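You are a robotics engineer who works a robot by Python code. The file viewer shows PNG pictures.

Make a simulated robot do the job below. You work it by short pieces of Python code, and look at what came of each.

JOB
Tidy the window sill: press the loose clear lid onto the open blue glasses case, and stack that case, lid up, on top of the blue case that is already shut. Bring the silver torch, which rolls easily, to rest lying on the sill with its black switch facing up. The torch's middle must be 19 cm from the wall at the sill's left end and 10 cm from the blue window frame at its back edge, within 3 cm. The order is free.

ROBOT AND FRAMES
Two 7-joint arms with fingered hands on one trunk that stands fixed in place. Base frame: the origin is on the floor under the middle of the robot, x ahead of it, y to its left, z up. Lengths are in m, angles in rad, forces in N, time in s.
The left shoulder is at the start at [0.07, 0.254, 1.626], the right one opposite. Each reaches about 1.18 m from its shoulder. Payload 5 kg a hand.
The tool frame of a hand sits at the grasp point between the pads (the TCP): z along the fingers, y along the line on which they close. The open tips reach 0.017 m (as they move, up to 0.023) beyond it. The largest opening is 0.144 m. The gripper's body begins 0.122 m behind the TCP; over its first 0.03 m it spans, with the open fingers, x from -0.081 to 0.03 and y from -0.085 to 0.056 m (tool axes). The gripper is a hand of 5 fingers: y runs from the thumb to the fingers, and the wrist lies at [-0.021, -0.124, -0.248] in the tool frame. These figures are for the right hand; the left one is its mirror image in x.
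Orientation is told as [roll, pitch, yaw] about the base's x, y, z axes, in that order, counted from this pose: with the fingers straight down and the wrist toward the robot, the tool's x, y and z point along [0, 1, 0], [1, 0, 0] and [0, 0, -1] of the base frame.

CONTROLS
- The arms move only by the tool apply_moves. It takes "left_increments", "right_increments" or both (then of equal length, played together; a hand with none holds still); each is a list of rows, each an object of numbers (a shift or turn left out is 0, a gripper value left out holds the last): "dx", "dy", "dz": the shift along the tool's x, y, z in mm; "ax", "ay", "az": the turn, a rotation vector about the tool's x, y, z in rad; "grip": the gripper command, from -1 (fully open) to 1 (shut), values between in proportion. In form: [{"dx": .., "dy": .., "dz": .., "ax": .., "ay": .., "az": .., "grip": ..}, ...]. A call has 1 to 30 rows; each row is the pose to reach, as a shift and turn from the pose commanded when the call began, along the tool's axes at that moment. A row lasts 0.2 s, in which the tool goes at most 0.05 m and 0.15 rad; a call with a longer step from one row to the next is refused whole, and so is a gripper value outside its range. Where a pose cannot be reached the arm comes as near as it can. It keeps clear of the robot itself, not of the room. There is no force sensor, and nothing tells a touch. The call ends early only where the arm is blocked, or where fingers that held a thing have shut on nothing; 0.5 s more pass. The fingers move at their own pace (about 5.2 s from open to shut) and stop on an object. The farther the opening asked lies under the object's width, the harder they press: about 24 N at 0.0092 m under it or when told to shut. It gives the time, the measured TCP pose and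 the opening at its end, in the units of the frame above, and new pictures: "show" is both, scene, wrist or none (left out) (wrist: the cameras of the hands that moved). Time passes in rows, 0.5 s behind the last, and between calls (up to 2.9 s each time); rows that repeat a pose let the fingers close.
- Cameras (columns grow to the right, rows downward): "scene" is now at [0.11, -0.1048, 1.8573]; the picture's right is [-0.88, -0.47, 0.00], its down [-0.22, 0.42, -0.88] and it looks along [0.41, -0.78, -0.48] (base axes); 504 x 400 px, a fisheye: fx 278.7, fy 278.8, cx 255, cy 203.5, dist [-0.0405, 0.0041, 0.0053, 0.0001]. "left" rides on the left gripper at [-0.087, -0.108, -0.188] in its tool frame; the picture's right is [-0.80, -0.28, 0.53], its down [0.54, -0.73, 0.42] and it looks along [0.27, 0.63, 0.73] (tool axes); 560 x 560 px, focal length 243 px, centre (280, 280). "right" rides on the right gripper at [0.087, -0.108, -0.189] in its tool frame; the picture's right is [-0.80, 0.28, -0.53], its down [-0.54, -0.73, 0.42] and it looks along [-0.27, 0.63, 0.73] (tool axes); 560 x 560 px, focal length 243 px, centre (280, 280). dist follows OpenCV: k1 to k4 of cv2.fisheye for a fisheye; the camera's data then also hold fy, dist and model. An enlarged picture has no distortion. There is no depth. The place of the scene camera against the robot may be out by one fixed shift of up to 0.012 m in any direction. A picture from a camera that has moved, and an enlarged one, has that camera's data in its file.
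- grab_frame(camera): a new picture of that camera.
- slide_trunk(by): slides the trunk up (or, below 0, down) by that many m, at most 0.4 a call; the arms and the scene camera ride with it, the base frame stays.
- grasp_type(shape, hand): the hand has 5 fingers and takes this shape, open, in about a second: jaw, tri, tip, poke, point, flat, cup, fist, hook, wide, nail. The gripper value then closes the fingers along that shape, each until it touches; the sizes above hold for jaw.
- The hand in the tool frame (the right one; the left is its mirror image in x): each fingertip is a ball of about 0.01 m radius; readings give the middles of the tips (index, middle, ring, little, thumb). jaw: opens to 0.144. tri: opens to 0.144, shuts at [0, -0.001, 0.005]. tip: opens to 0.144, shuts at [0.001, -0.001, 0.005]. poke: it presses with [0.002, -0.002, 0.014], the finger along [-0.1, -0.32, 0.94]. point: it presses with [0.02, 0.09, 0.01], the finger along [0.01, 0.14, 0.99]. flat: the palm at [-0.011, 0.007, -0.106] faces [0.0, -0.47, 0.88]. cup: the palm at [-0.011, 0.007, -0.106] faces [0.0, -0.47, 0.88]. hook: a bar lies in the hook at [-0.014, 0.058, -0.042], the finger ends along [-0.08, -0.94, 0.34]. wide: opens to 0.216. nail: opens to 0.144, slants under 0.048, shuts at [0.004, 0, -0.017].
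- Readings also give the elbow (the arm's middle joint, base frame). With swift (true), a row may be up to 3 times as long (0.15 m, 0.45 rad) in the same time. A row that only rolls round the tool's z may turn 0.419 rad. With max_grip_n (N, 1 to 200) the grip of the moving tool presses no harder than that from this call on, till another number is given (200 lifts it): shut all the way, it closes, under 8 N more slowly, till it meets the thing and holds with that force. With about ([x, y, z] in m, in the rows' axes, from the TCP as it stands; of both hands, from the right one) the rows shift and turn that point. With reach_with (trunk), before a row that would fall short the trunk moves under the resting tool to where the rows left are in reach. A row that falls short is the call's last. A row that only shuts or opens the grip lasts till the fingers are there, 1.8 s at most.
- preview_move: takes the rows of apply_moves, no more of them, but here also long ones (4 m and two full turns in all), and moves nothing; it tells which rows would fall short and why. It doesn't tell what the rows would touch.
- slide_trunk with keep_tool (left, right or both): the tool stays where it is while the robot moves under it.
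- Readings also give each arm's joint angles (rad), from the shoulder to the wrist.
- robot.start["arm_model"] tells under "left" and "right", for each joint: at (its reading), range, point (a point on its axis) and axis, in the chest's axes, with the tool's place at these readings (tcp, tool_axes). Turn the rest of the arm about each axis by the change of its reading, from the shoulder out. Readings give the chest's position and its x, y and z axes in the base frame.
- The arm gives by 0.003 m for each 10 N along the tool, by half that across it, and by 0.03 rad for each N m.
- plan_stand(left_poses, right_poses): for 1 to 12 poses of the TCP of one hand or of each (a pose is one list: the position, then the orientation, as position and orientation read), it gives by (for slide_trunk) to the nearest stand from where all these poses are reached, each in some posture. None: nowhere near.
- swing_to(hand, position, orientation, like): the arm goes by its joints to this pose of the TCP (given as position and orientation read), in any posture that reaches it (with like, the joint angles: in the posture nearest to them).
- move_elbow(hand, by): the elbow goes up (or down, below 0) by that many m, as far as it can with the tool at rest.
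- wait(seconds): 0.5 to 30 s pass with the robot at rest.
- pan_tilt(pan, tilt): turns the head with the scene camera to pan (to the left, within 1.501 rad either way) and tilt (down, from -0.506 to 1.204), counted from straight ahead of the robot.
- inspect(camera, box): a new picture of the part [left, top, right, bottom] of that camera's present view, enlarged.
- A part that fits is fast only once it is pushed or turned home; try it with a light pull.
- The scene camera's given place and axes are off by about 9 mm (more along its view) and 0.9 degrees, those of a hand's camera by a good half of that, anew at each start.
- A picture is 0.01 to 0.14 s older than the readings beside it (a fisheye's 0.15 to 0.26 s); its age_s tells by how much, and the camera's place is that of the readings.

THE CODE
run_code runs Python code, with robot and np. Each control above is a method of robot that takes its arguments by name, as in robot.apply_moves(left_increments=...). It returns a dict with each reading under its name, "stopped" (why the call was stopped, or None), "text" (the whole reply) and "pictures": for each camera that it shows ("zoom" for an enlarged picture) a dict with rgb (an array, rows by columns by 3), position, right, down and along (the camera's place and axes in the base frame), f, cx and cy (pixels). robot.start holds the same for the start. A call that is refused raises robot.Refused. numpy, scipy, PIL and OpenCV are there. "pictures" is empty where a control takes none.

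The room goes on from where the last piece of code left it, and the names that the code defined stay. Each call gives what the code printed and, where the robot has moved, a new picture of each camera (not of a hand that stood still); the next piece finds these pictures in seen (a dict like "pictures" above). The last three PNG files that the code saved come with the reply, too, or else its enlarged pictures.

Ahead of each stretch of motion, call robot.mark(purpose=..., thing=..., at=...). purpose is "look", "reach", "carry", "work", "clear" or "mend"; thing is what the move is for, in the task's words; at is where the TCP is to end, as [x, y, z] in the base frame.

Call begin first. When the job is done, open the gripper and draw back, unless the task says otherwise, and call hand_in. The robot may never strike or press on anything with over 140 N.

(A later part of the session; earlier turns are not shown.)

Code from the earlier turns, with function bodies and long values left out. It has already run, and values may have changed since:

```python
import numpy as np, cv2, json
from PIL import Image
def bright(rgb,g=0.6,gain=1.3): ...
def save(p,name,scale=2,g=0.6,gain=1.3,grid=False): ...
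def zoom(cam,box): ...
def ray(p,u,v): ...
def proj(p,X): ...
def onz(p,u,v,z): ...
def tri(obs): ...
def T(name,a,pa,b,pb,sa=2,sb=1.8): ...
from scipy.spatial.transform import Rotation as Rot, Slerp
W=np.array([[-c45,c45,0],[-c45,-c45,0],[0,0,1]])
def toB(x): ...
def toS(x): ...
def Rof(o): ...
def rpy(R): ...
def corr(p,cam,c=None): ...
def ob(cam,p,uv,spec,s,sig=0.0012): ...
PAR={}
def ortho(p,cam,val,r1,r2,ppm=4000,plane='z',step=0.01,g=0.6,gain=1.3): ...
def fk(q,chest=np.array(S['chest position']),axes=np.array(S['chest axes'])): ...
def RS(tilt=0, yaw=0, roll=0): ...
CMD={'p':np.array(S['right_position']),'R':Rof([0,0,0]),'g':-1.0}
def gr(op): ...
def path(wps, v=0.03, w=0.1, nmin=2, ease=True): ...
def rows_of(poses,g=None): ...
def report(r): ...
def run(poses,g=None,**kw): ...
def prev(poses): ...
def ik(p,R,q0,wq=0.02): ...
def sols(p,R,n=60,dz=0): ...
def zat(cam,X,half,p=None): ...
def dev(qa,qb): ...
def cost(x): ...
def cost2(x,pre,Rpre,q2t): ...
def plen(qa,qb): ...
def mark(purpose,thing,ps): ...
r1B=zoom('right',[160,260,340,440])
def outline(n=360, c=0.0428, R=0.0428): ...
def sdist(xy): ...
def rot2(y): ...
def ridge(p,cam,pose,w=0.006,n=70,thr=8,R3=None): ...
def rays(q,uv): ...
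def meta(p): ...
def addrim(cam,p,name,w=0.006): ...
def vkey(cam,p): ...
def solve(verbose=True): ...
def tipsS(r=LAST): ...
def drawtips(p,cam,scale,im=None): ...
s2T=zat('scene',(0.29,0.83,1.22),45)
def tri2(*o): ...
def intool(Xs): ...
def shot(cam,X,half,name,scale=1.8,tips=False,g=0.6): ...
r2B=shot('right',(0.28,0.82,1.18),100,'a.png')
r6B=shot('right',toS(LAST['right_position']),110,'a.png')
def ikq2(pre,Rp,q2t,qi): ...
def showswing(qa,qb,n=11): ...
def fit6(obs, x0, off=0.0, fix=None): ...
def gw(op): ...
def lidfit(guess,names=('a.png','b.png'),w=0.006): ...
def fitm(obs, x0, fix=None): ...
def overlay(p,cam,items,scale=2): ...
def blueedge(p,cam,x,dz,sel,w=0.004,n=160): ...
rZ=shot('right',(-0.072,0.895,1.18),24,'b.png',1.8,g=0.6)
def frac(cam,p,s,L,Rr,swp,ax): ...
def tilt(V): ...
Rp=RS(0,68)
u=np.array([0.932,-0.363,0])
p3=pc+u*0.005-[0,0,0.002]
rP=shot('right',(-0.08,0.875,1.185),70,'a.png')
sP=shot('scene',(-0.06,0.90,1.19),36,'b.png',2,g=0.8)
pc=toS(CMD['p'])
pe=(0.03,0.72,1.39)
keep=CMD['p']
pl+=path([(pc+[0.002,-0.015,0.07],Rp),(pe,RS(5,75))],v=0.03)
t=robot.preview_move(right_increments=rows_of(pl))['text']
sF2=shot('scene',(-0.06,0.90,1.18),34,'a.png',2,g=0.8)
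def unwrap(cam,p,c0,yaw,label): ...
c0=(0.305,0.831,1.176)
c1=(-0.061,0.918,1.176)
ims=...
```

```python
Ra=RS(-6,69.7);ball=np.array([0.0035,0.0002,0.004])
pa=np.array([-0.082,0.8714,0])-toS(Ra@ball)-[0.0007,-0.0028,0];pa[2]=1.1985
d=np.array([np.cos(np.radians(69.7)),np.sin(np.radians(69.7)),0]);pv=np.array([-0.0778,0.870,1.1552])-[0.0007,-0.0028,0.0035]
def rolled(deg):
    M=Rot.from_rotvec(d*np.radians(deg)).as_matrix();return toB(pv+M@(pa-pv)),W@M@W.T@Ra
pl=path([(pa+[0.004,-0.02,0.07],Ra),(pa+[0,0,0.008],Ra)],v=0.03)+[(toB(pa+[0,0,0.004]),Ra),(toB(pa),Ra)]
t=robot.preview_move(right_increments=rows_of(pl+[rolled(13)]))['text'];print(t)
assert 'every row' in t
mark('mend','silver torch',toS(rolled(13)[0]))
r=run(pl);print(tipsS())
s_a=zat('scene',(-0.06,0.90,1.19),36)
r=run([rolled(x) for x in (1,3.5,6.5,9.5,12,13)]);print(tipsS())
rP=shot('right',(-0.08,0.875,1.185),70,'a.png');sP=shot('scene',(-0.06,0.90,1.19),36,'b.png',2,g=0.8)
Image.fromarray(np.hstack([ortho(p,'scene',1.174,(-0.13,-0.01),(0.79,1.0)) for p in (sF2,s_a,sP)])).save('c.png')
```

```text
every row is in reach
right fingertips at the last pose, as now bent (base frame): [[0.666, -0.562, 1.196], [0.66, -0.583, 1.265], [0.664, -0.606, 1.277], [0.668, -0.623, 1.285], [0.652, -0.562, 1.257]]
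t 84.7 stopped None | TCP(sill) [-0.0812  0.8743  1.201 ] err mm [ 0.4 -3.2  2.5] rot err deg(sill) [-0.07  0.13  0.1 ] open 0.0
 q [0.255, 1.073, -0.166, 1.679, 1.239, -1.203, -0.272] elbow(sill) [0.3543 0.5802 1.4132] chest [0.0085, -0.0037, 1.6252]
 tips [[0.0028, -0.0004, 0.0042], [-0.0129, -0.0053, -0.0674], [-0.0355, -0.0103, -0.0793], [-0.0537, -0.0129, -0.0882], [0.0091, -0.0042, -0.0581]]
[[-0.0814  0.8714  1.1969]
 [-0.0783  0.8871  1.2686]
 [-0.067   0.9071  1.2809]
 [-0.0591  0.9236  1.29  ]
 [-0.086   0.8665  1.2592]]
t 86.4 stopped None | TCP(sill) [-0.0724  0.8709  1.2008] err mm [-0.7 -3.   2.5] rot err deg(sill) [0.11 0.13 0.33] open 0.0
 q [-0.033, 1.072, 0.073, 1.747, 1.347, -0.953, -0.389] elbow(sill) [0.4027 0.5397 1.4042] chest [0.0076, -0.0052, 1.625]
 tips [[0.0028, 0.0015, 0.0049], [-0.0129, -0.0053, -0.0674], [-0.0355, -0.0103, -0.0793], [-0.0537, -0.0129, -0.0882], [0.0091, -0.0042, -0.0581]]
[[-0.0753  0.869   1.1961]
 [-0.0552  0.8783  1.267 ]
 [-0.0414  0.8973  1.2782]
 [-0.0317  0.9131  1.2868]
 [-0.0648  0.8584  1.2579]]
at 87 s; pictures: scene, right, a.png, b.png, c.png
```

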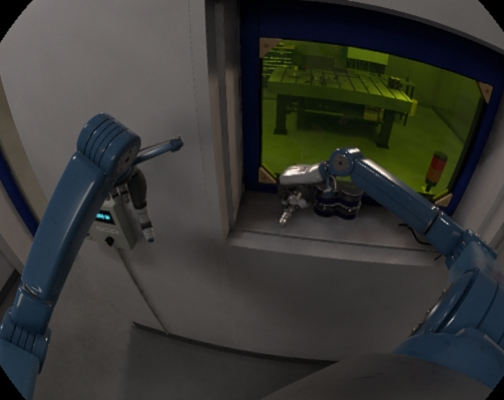

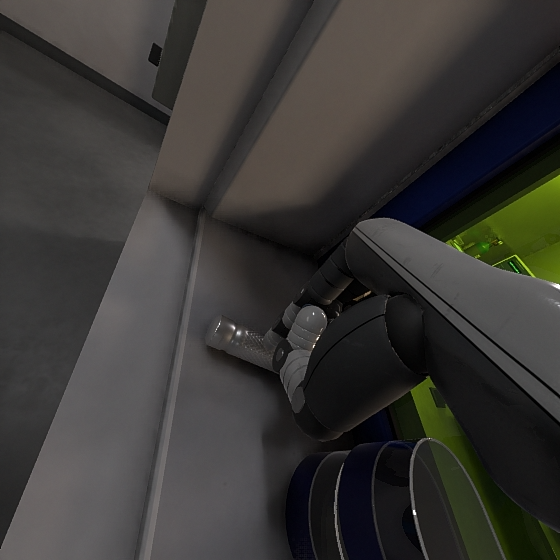

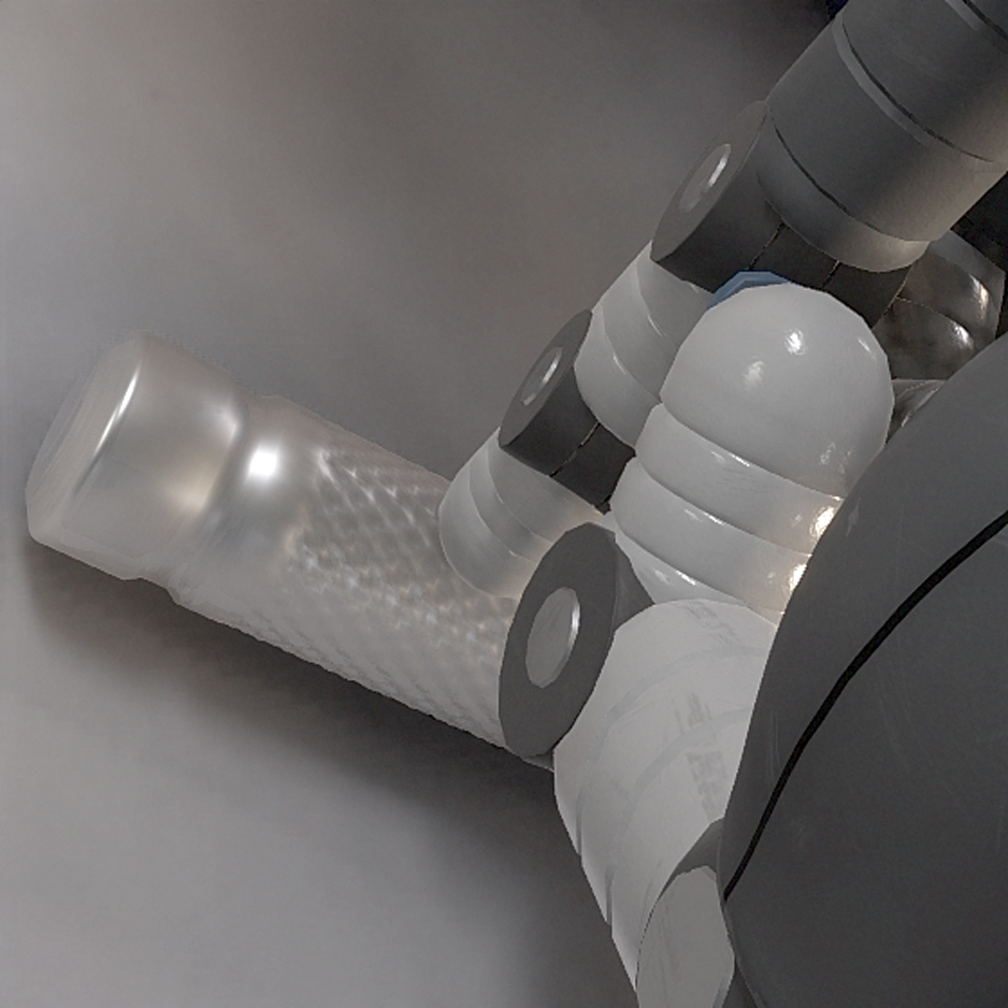

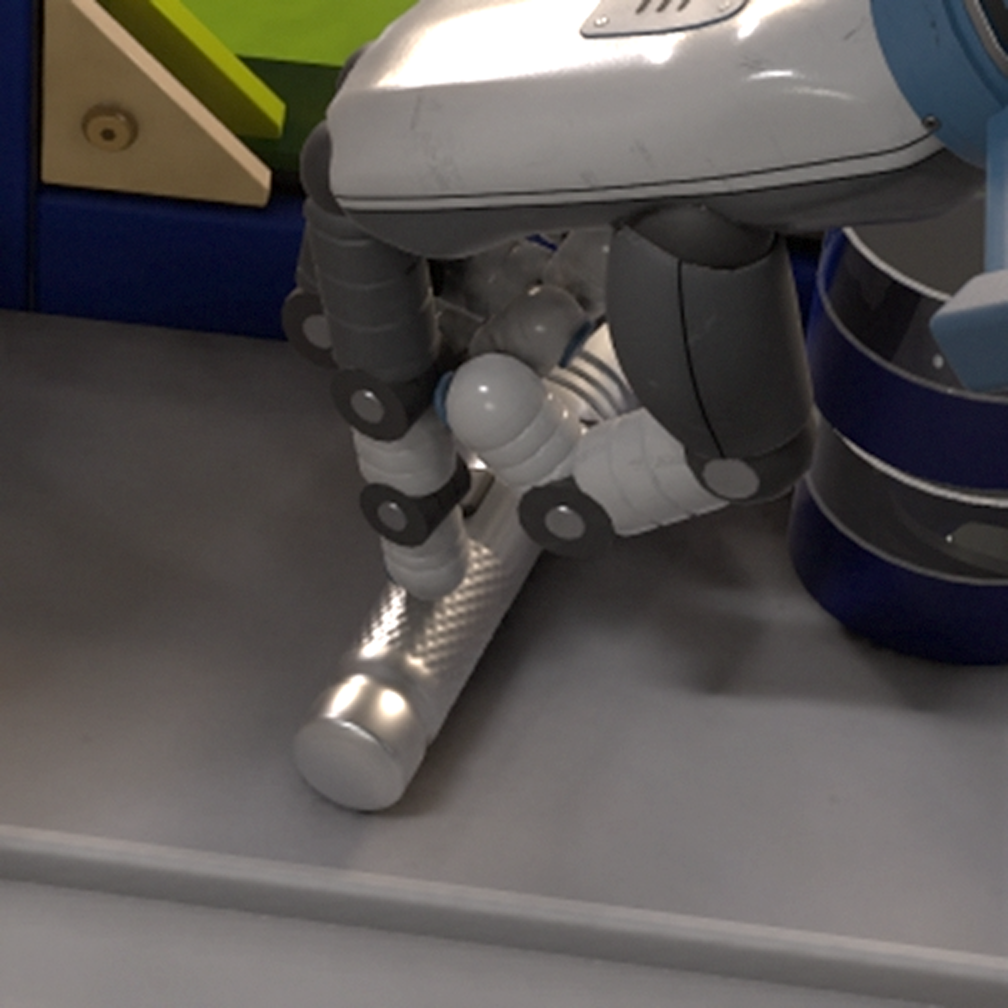

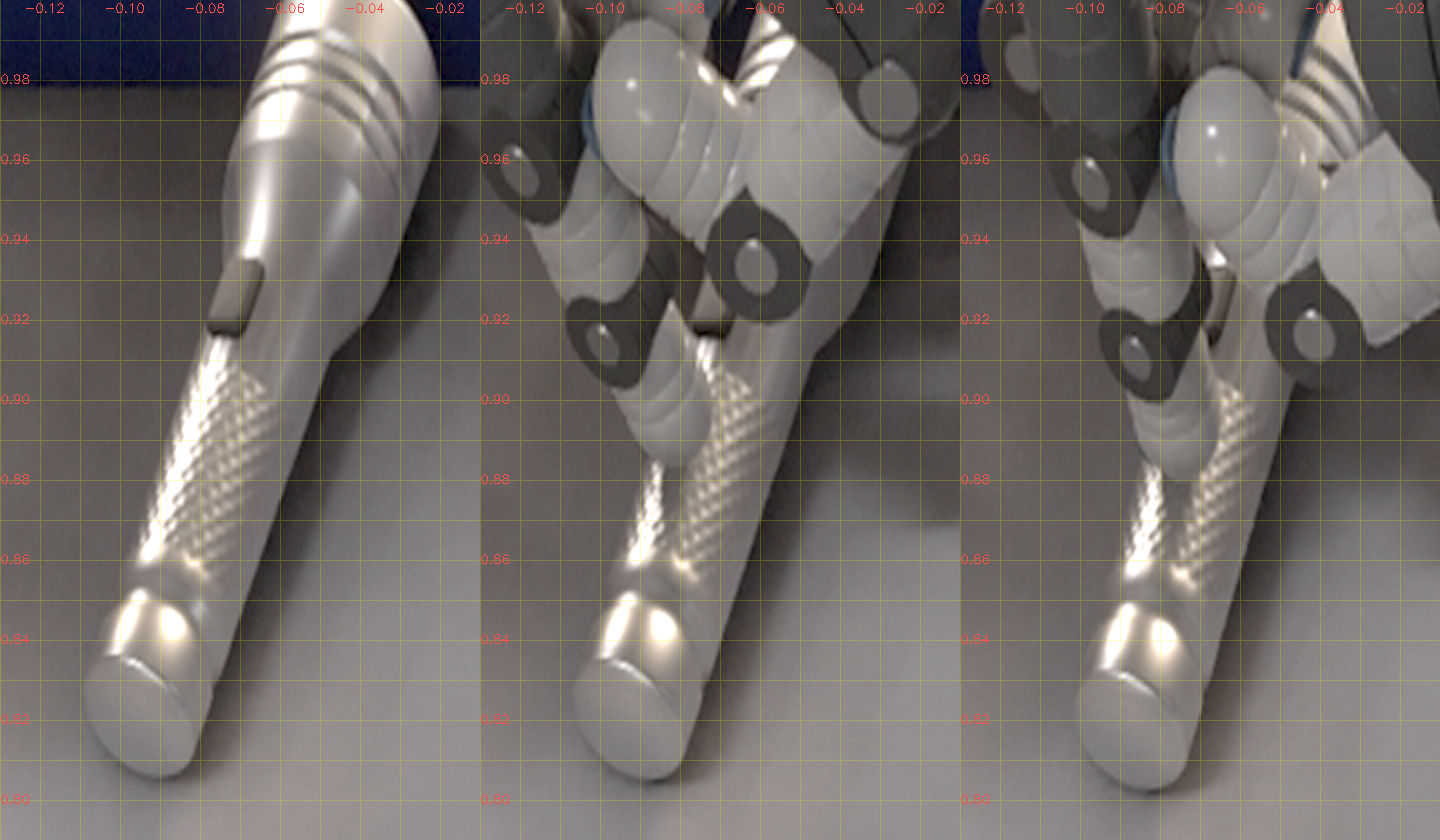

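```python
pc=toS(CMD['p']);Rc=CMD['R'];pe=(0.12,0.73,1.40)
mark('clear','silver torch',pe)
pl=[(toB(pc+[0,0,h]),Rc) for h in (0.001,0.0022,0.0036,0.006,0.012)]
keep=CMD['p'];CMD['p']=pl[-1][0]
pl+=path([(pc+[0.002,-0.02,0.08],Rc),(pe,RS(7,75))],v=0.03);CMD['p']=keep
t=robot.preview_move(right_increments=rows_of(pl))['text'];print(t)
assert 'every row' in t
r=run(pl)
sF3=shot('scene',(-0.06,0.90,1.18),34,'a.png',2,g=0.8);rF3=shot('right',(-0.06,0.90,1.18),55,'b.png',1.8)
ims=[unwrap('scene',sF2,c1,1.22,'before'),unwrap('scene',sF3,(-0.059,0.917,1.176),1.27,'now'),unwrap('right',rF3,(-0.059,0.917,1.176),1.27,'now')]
Image.fromarray(np.hstack(ims)).save('c.png')
```

```text
every row is in reach
right fingertips at the last pose, as now bent (base frame): [[0.426, -0.597, 1.397], [0.424, -0.618, 1.467], [0.43, -0.641, 1.478], [0.436, -0.657, 1.487], [0.414, -0.598, 1.458]]
t 90.7 stopped None | TCP(sill) [0.1225 0.7274 1.4024] err mm [ 2.5 -2.6  2.4] rot err deg(sill) [ 0.09  0.32 -0.03] open 0.0
 q [-0.457, 0.867, 1.07, 2.143, 1.609, -1.583, -0.457] elbow(sill) [0.4716 0.4192 1.3693] chest [0.0056, -0.0046, 1.6246]
 tips [[0.003, -0.0008, 0.0034], [-0.0129, -0.0053, -0.0674], [-0.0355, -0.0103, -0.0793], [-0.0537, -0.0129, -0.0882], [0.0091, -0.0042, -0.0581]]
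at 91 s; pictures: scene, right, a.png, b.png, c.png
```

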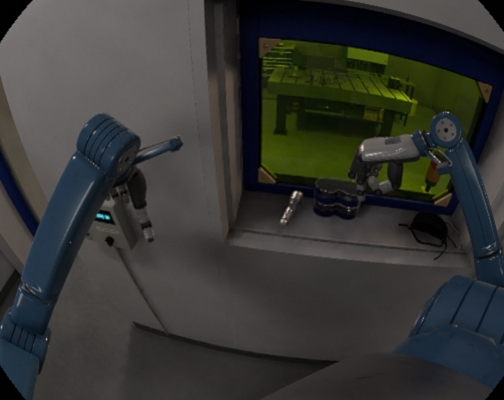

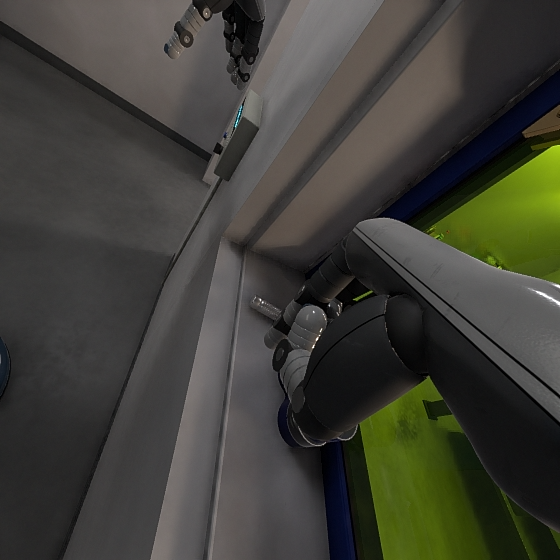

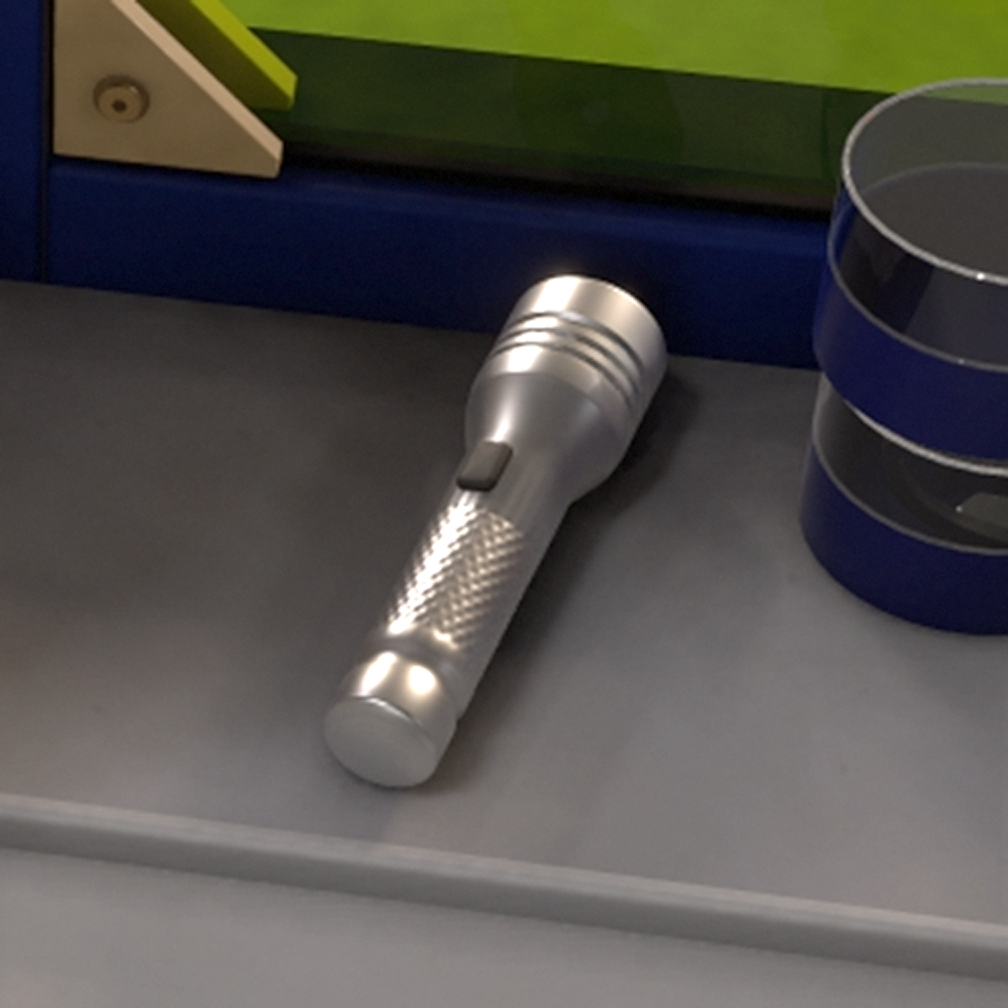

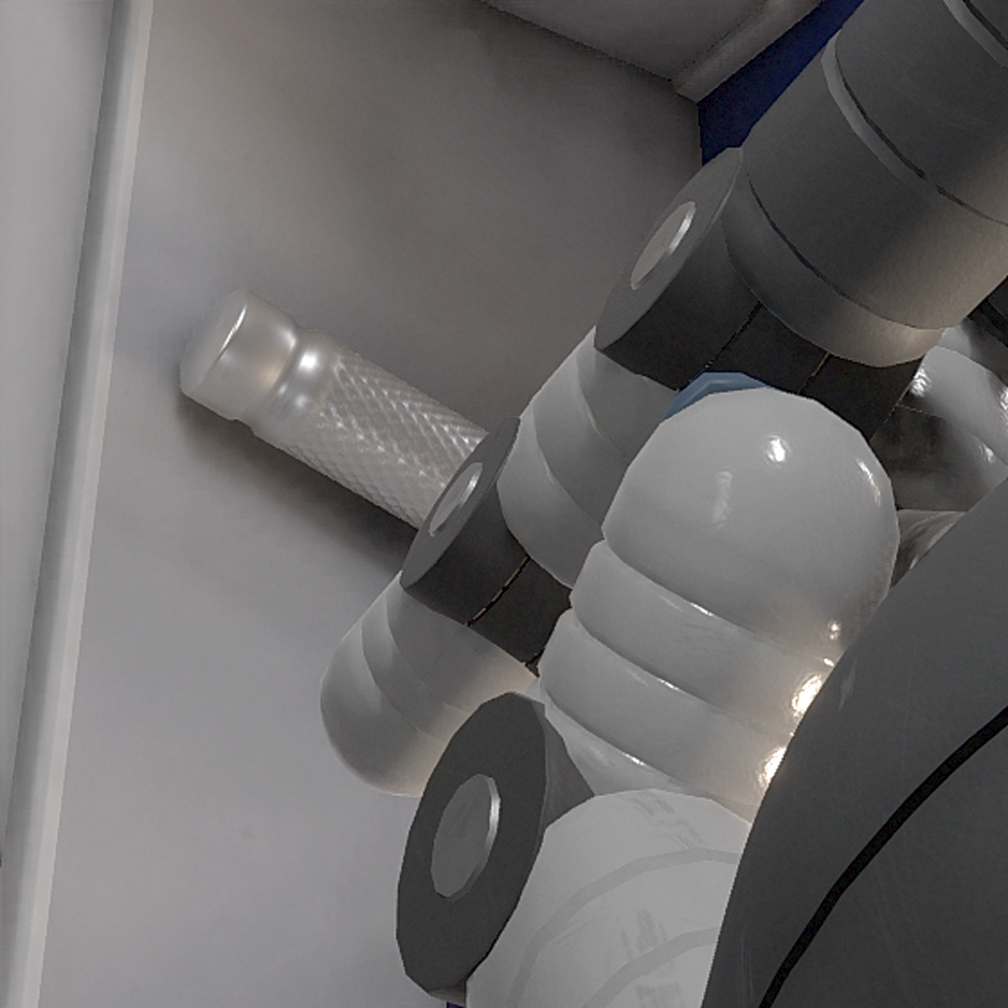

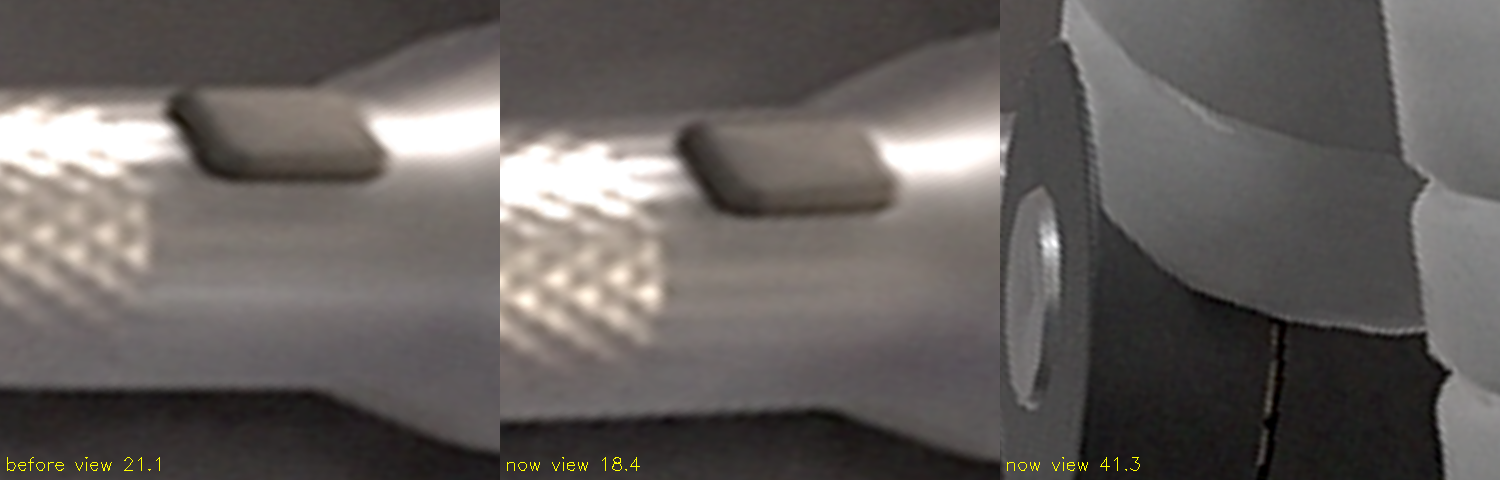

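```python
mark('clear','silver torch',toS(CMD['p']))
r=robot.grasp_type(shape='jaw',hand='right');report(r)
sF4=shot('scene',(-0.06,0.90,1.18),34,'a.png',2,g=0.8);sF5=shot('scene',(0.08,0.92,1.2),50,'b.png',2)
q=corr(sF4,'scene');tail=toS(onz(q,380/2,742/2,1.172));head=toS(onz(q,592/2,340/2,1.181));mid=(tail+head)/2
print('torch middle from wall %.3f, from frame %.3f'%(mid[0]+0.254,PAR['bW']-mid[1]))
for z in (1.2706,1.2129):
    uv=ridge(sF5,'scene',[0.1,0.94,z,0],0.005,n=120,thr=25);fit6([('scene',sF5,uv)],[0.1,0.94,z,0,0,0],fix={2:z,3:0,4:0})
```

```text
t 91.6 stopped None | TCP(sill) [0.1223 0.7277 1.4021] err mm [ 2.3 -2.3  2.1] rot err deg(sill) [-0.19  0.16  0.22] open 0.1349
 q [-0.457, 0.873, 1.068, 2.14, 1.611, -1.587, -0.456] elbow(sill) [0.4738 0.4216 1.3677] chest [0.0061, -0.0046, 1.6246]
 tips [[0.008, 0.0784, 0.0053], [-0.016, 0.0782, 0.0064], [-0.0382, 0.071, 0.0021], [-0.062, 0.0661, -0.0212], [0.0013, -0.0766, 0.0036]]
torch middle from wall 0.192, from frame 0.106
pose [0.0975 0.9426 1.2706] deg [-0.    0.    0.84] med res mm 0.12 n 53
pose [0.1012 0.9402 1.2129] deg [-0.   -0.   -0.26] med res mm 0.2 n 54
at 92 s; pictures: scene, right, a.png, b.png
```

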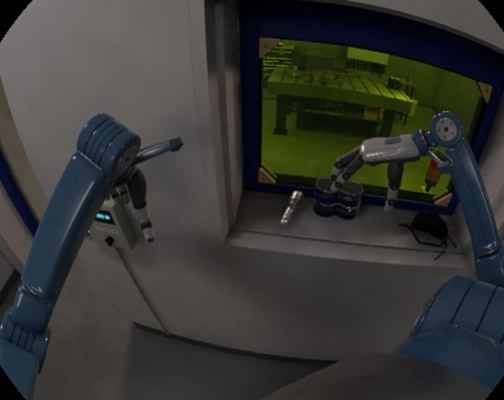

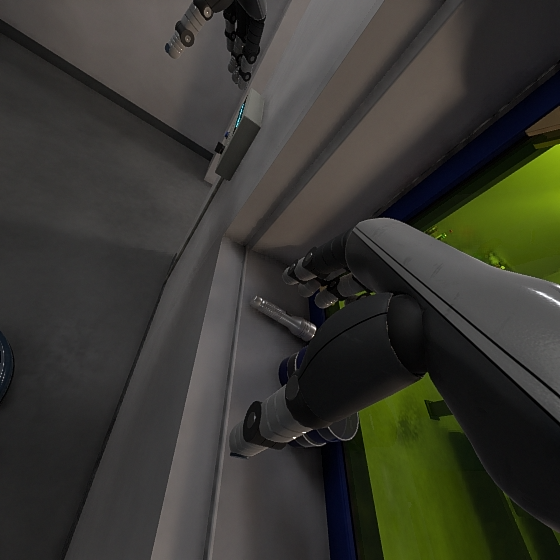

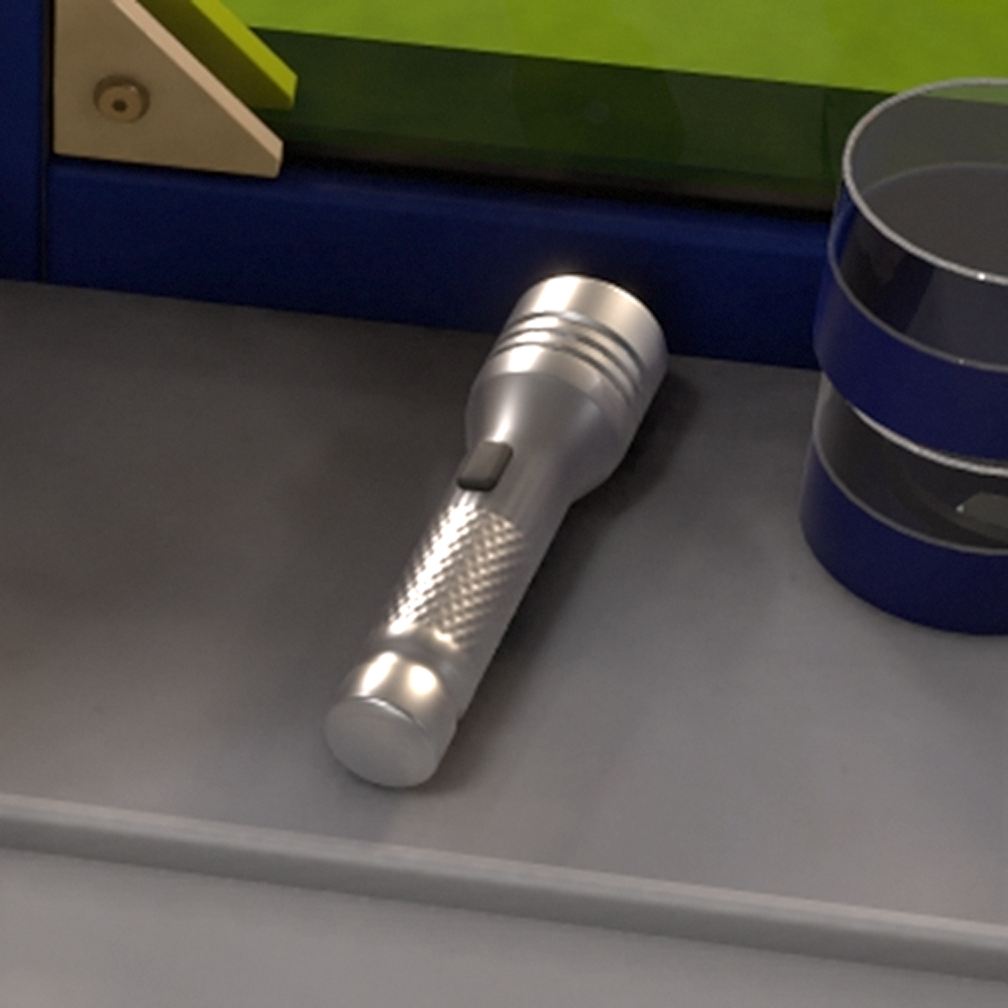

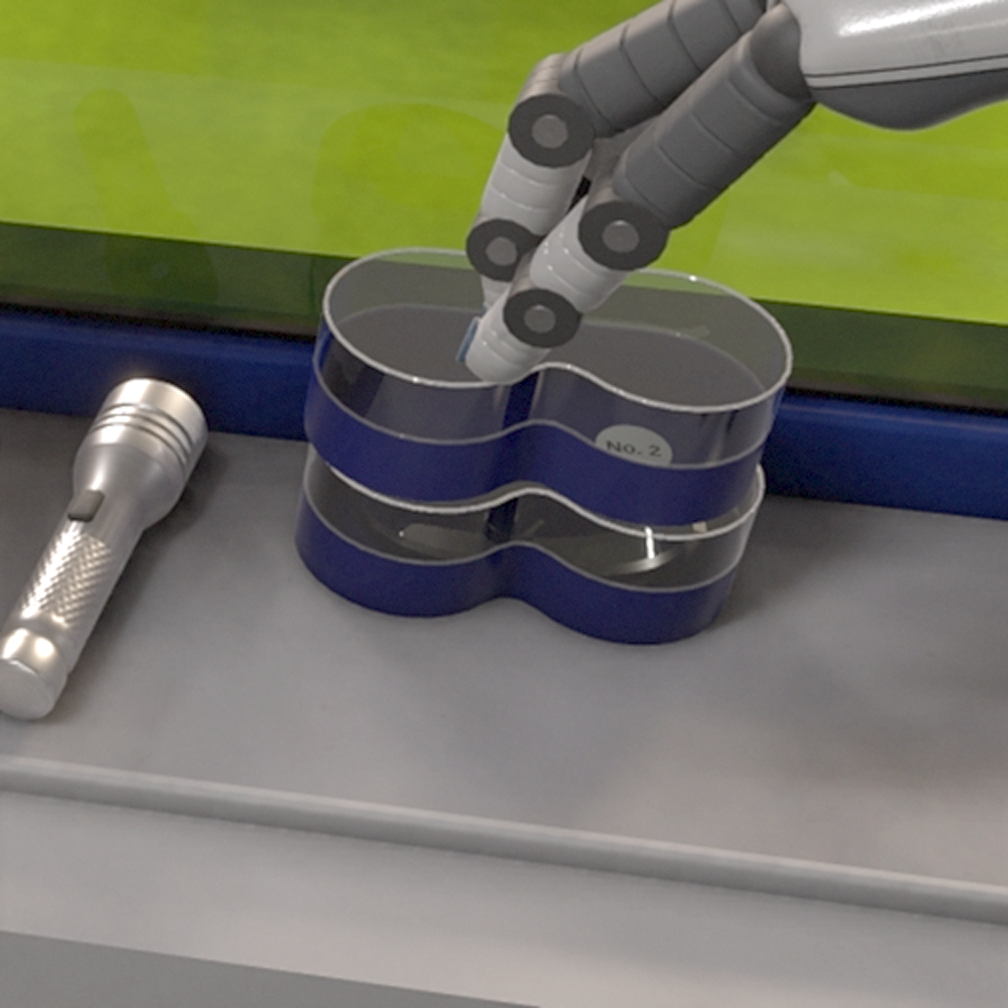

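Request:
hand_in()

```text
Handed in.
```

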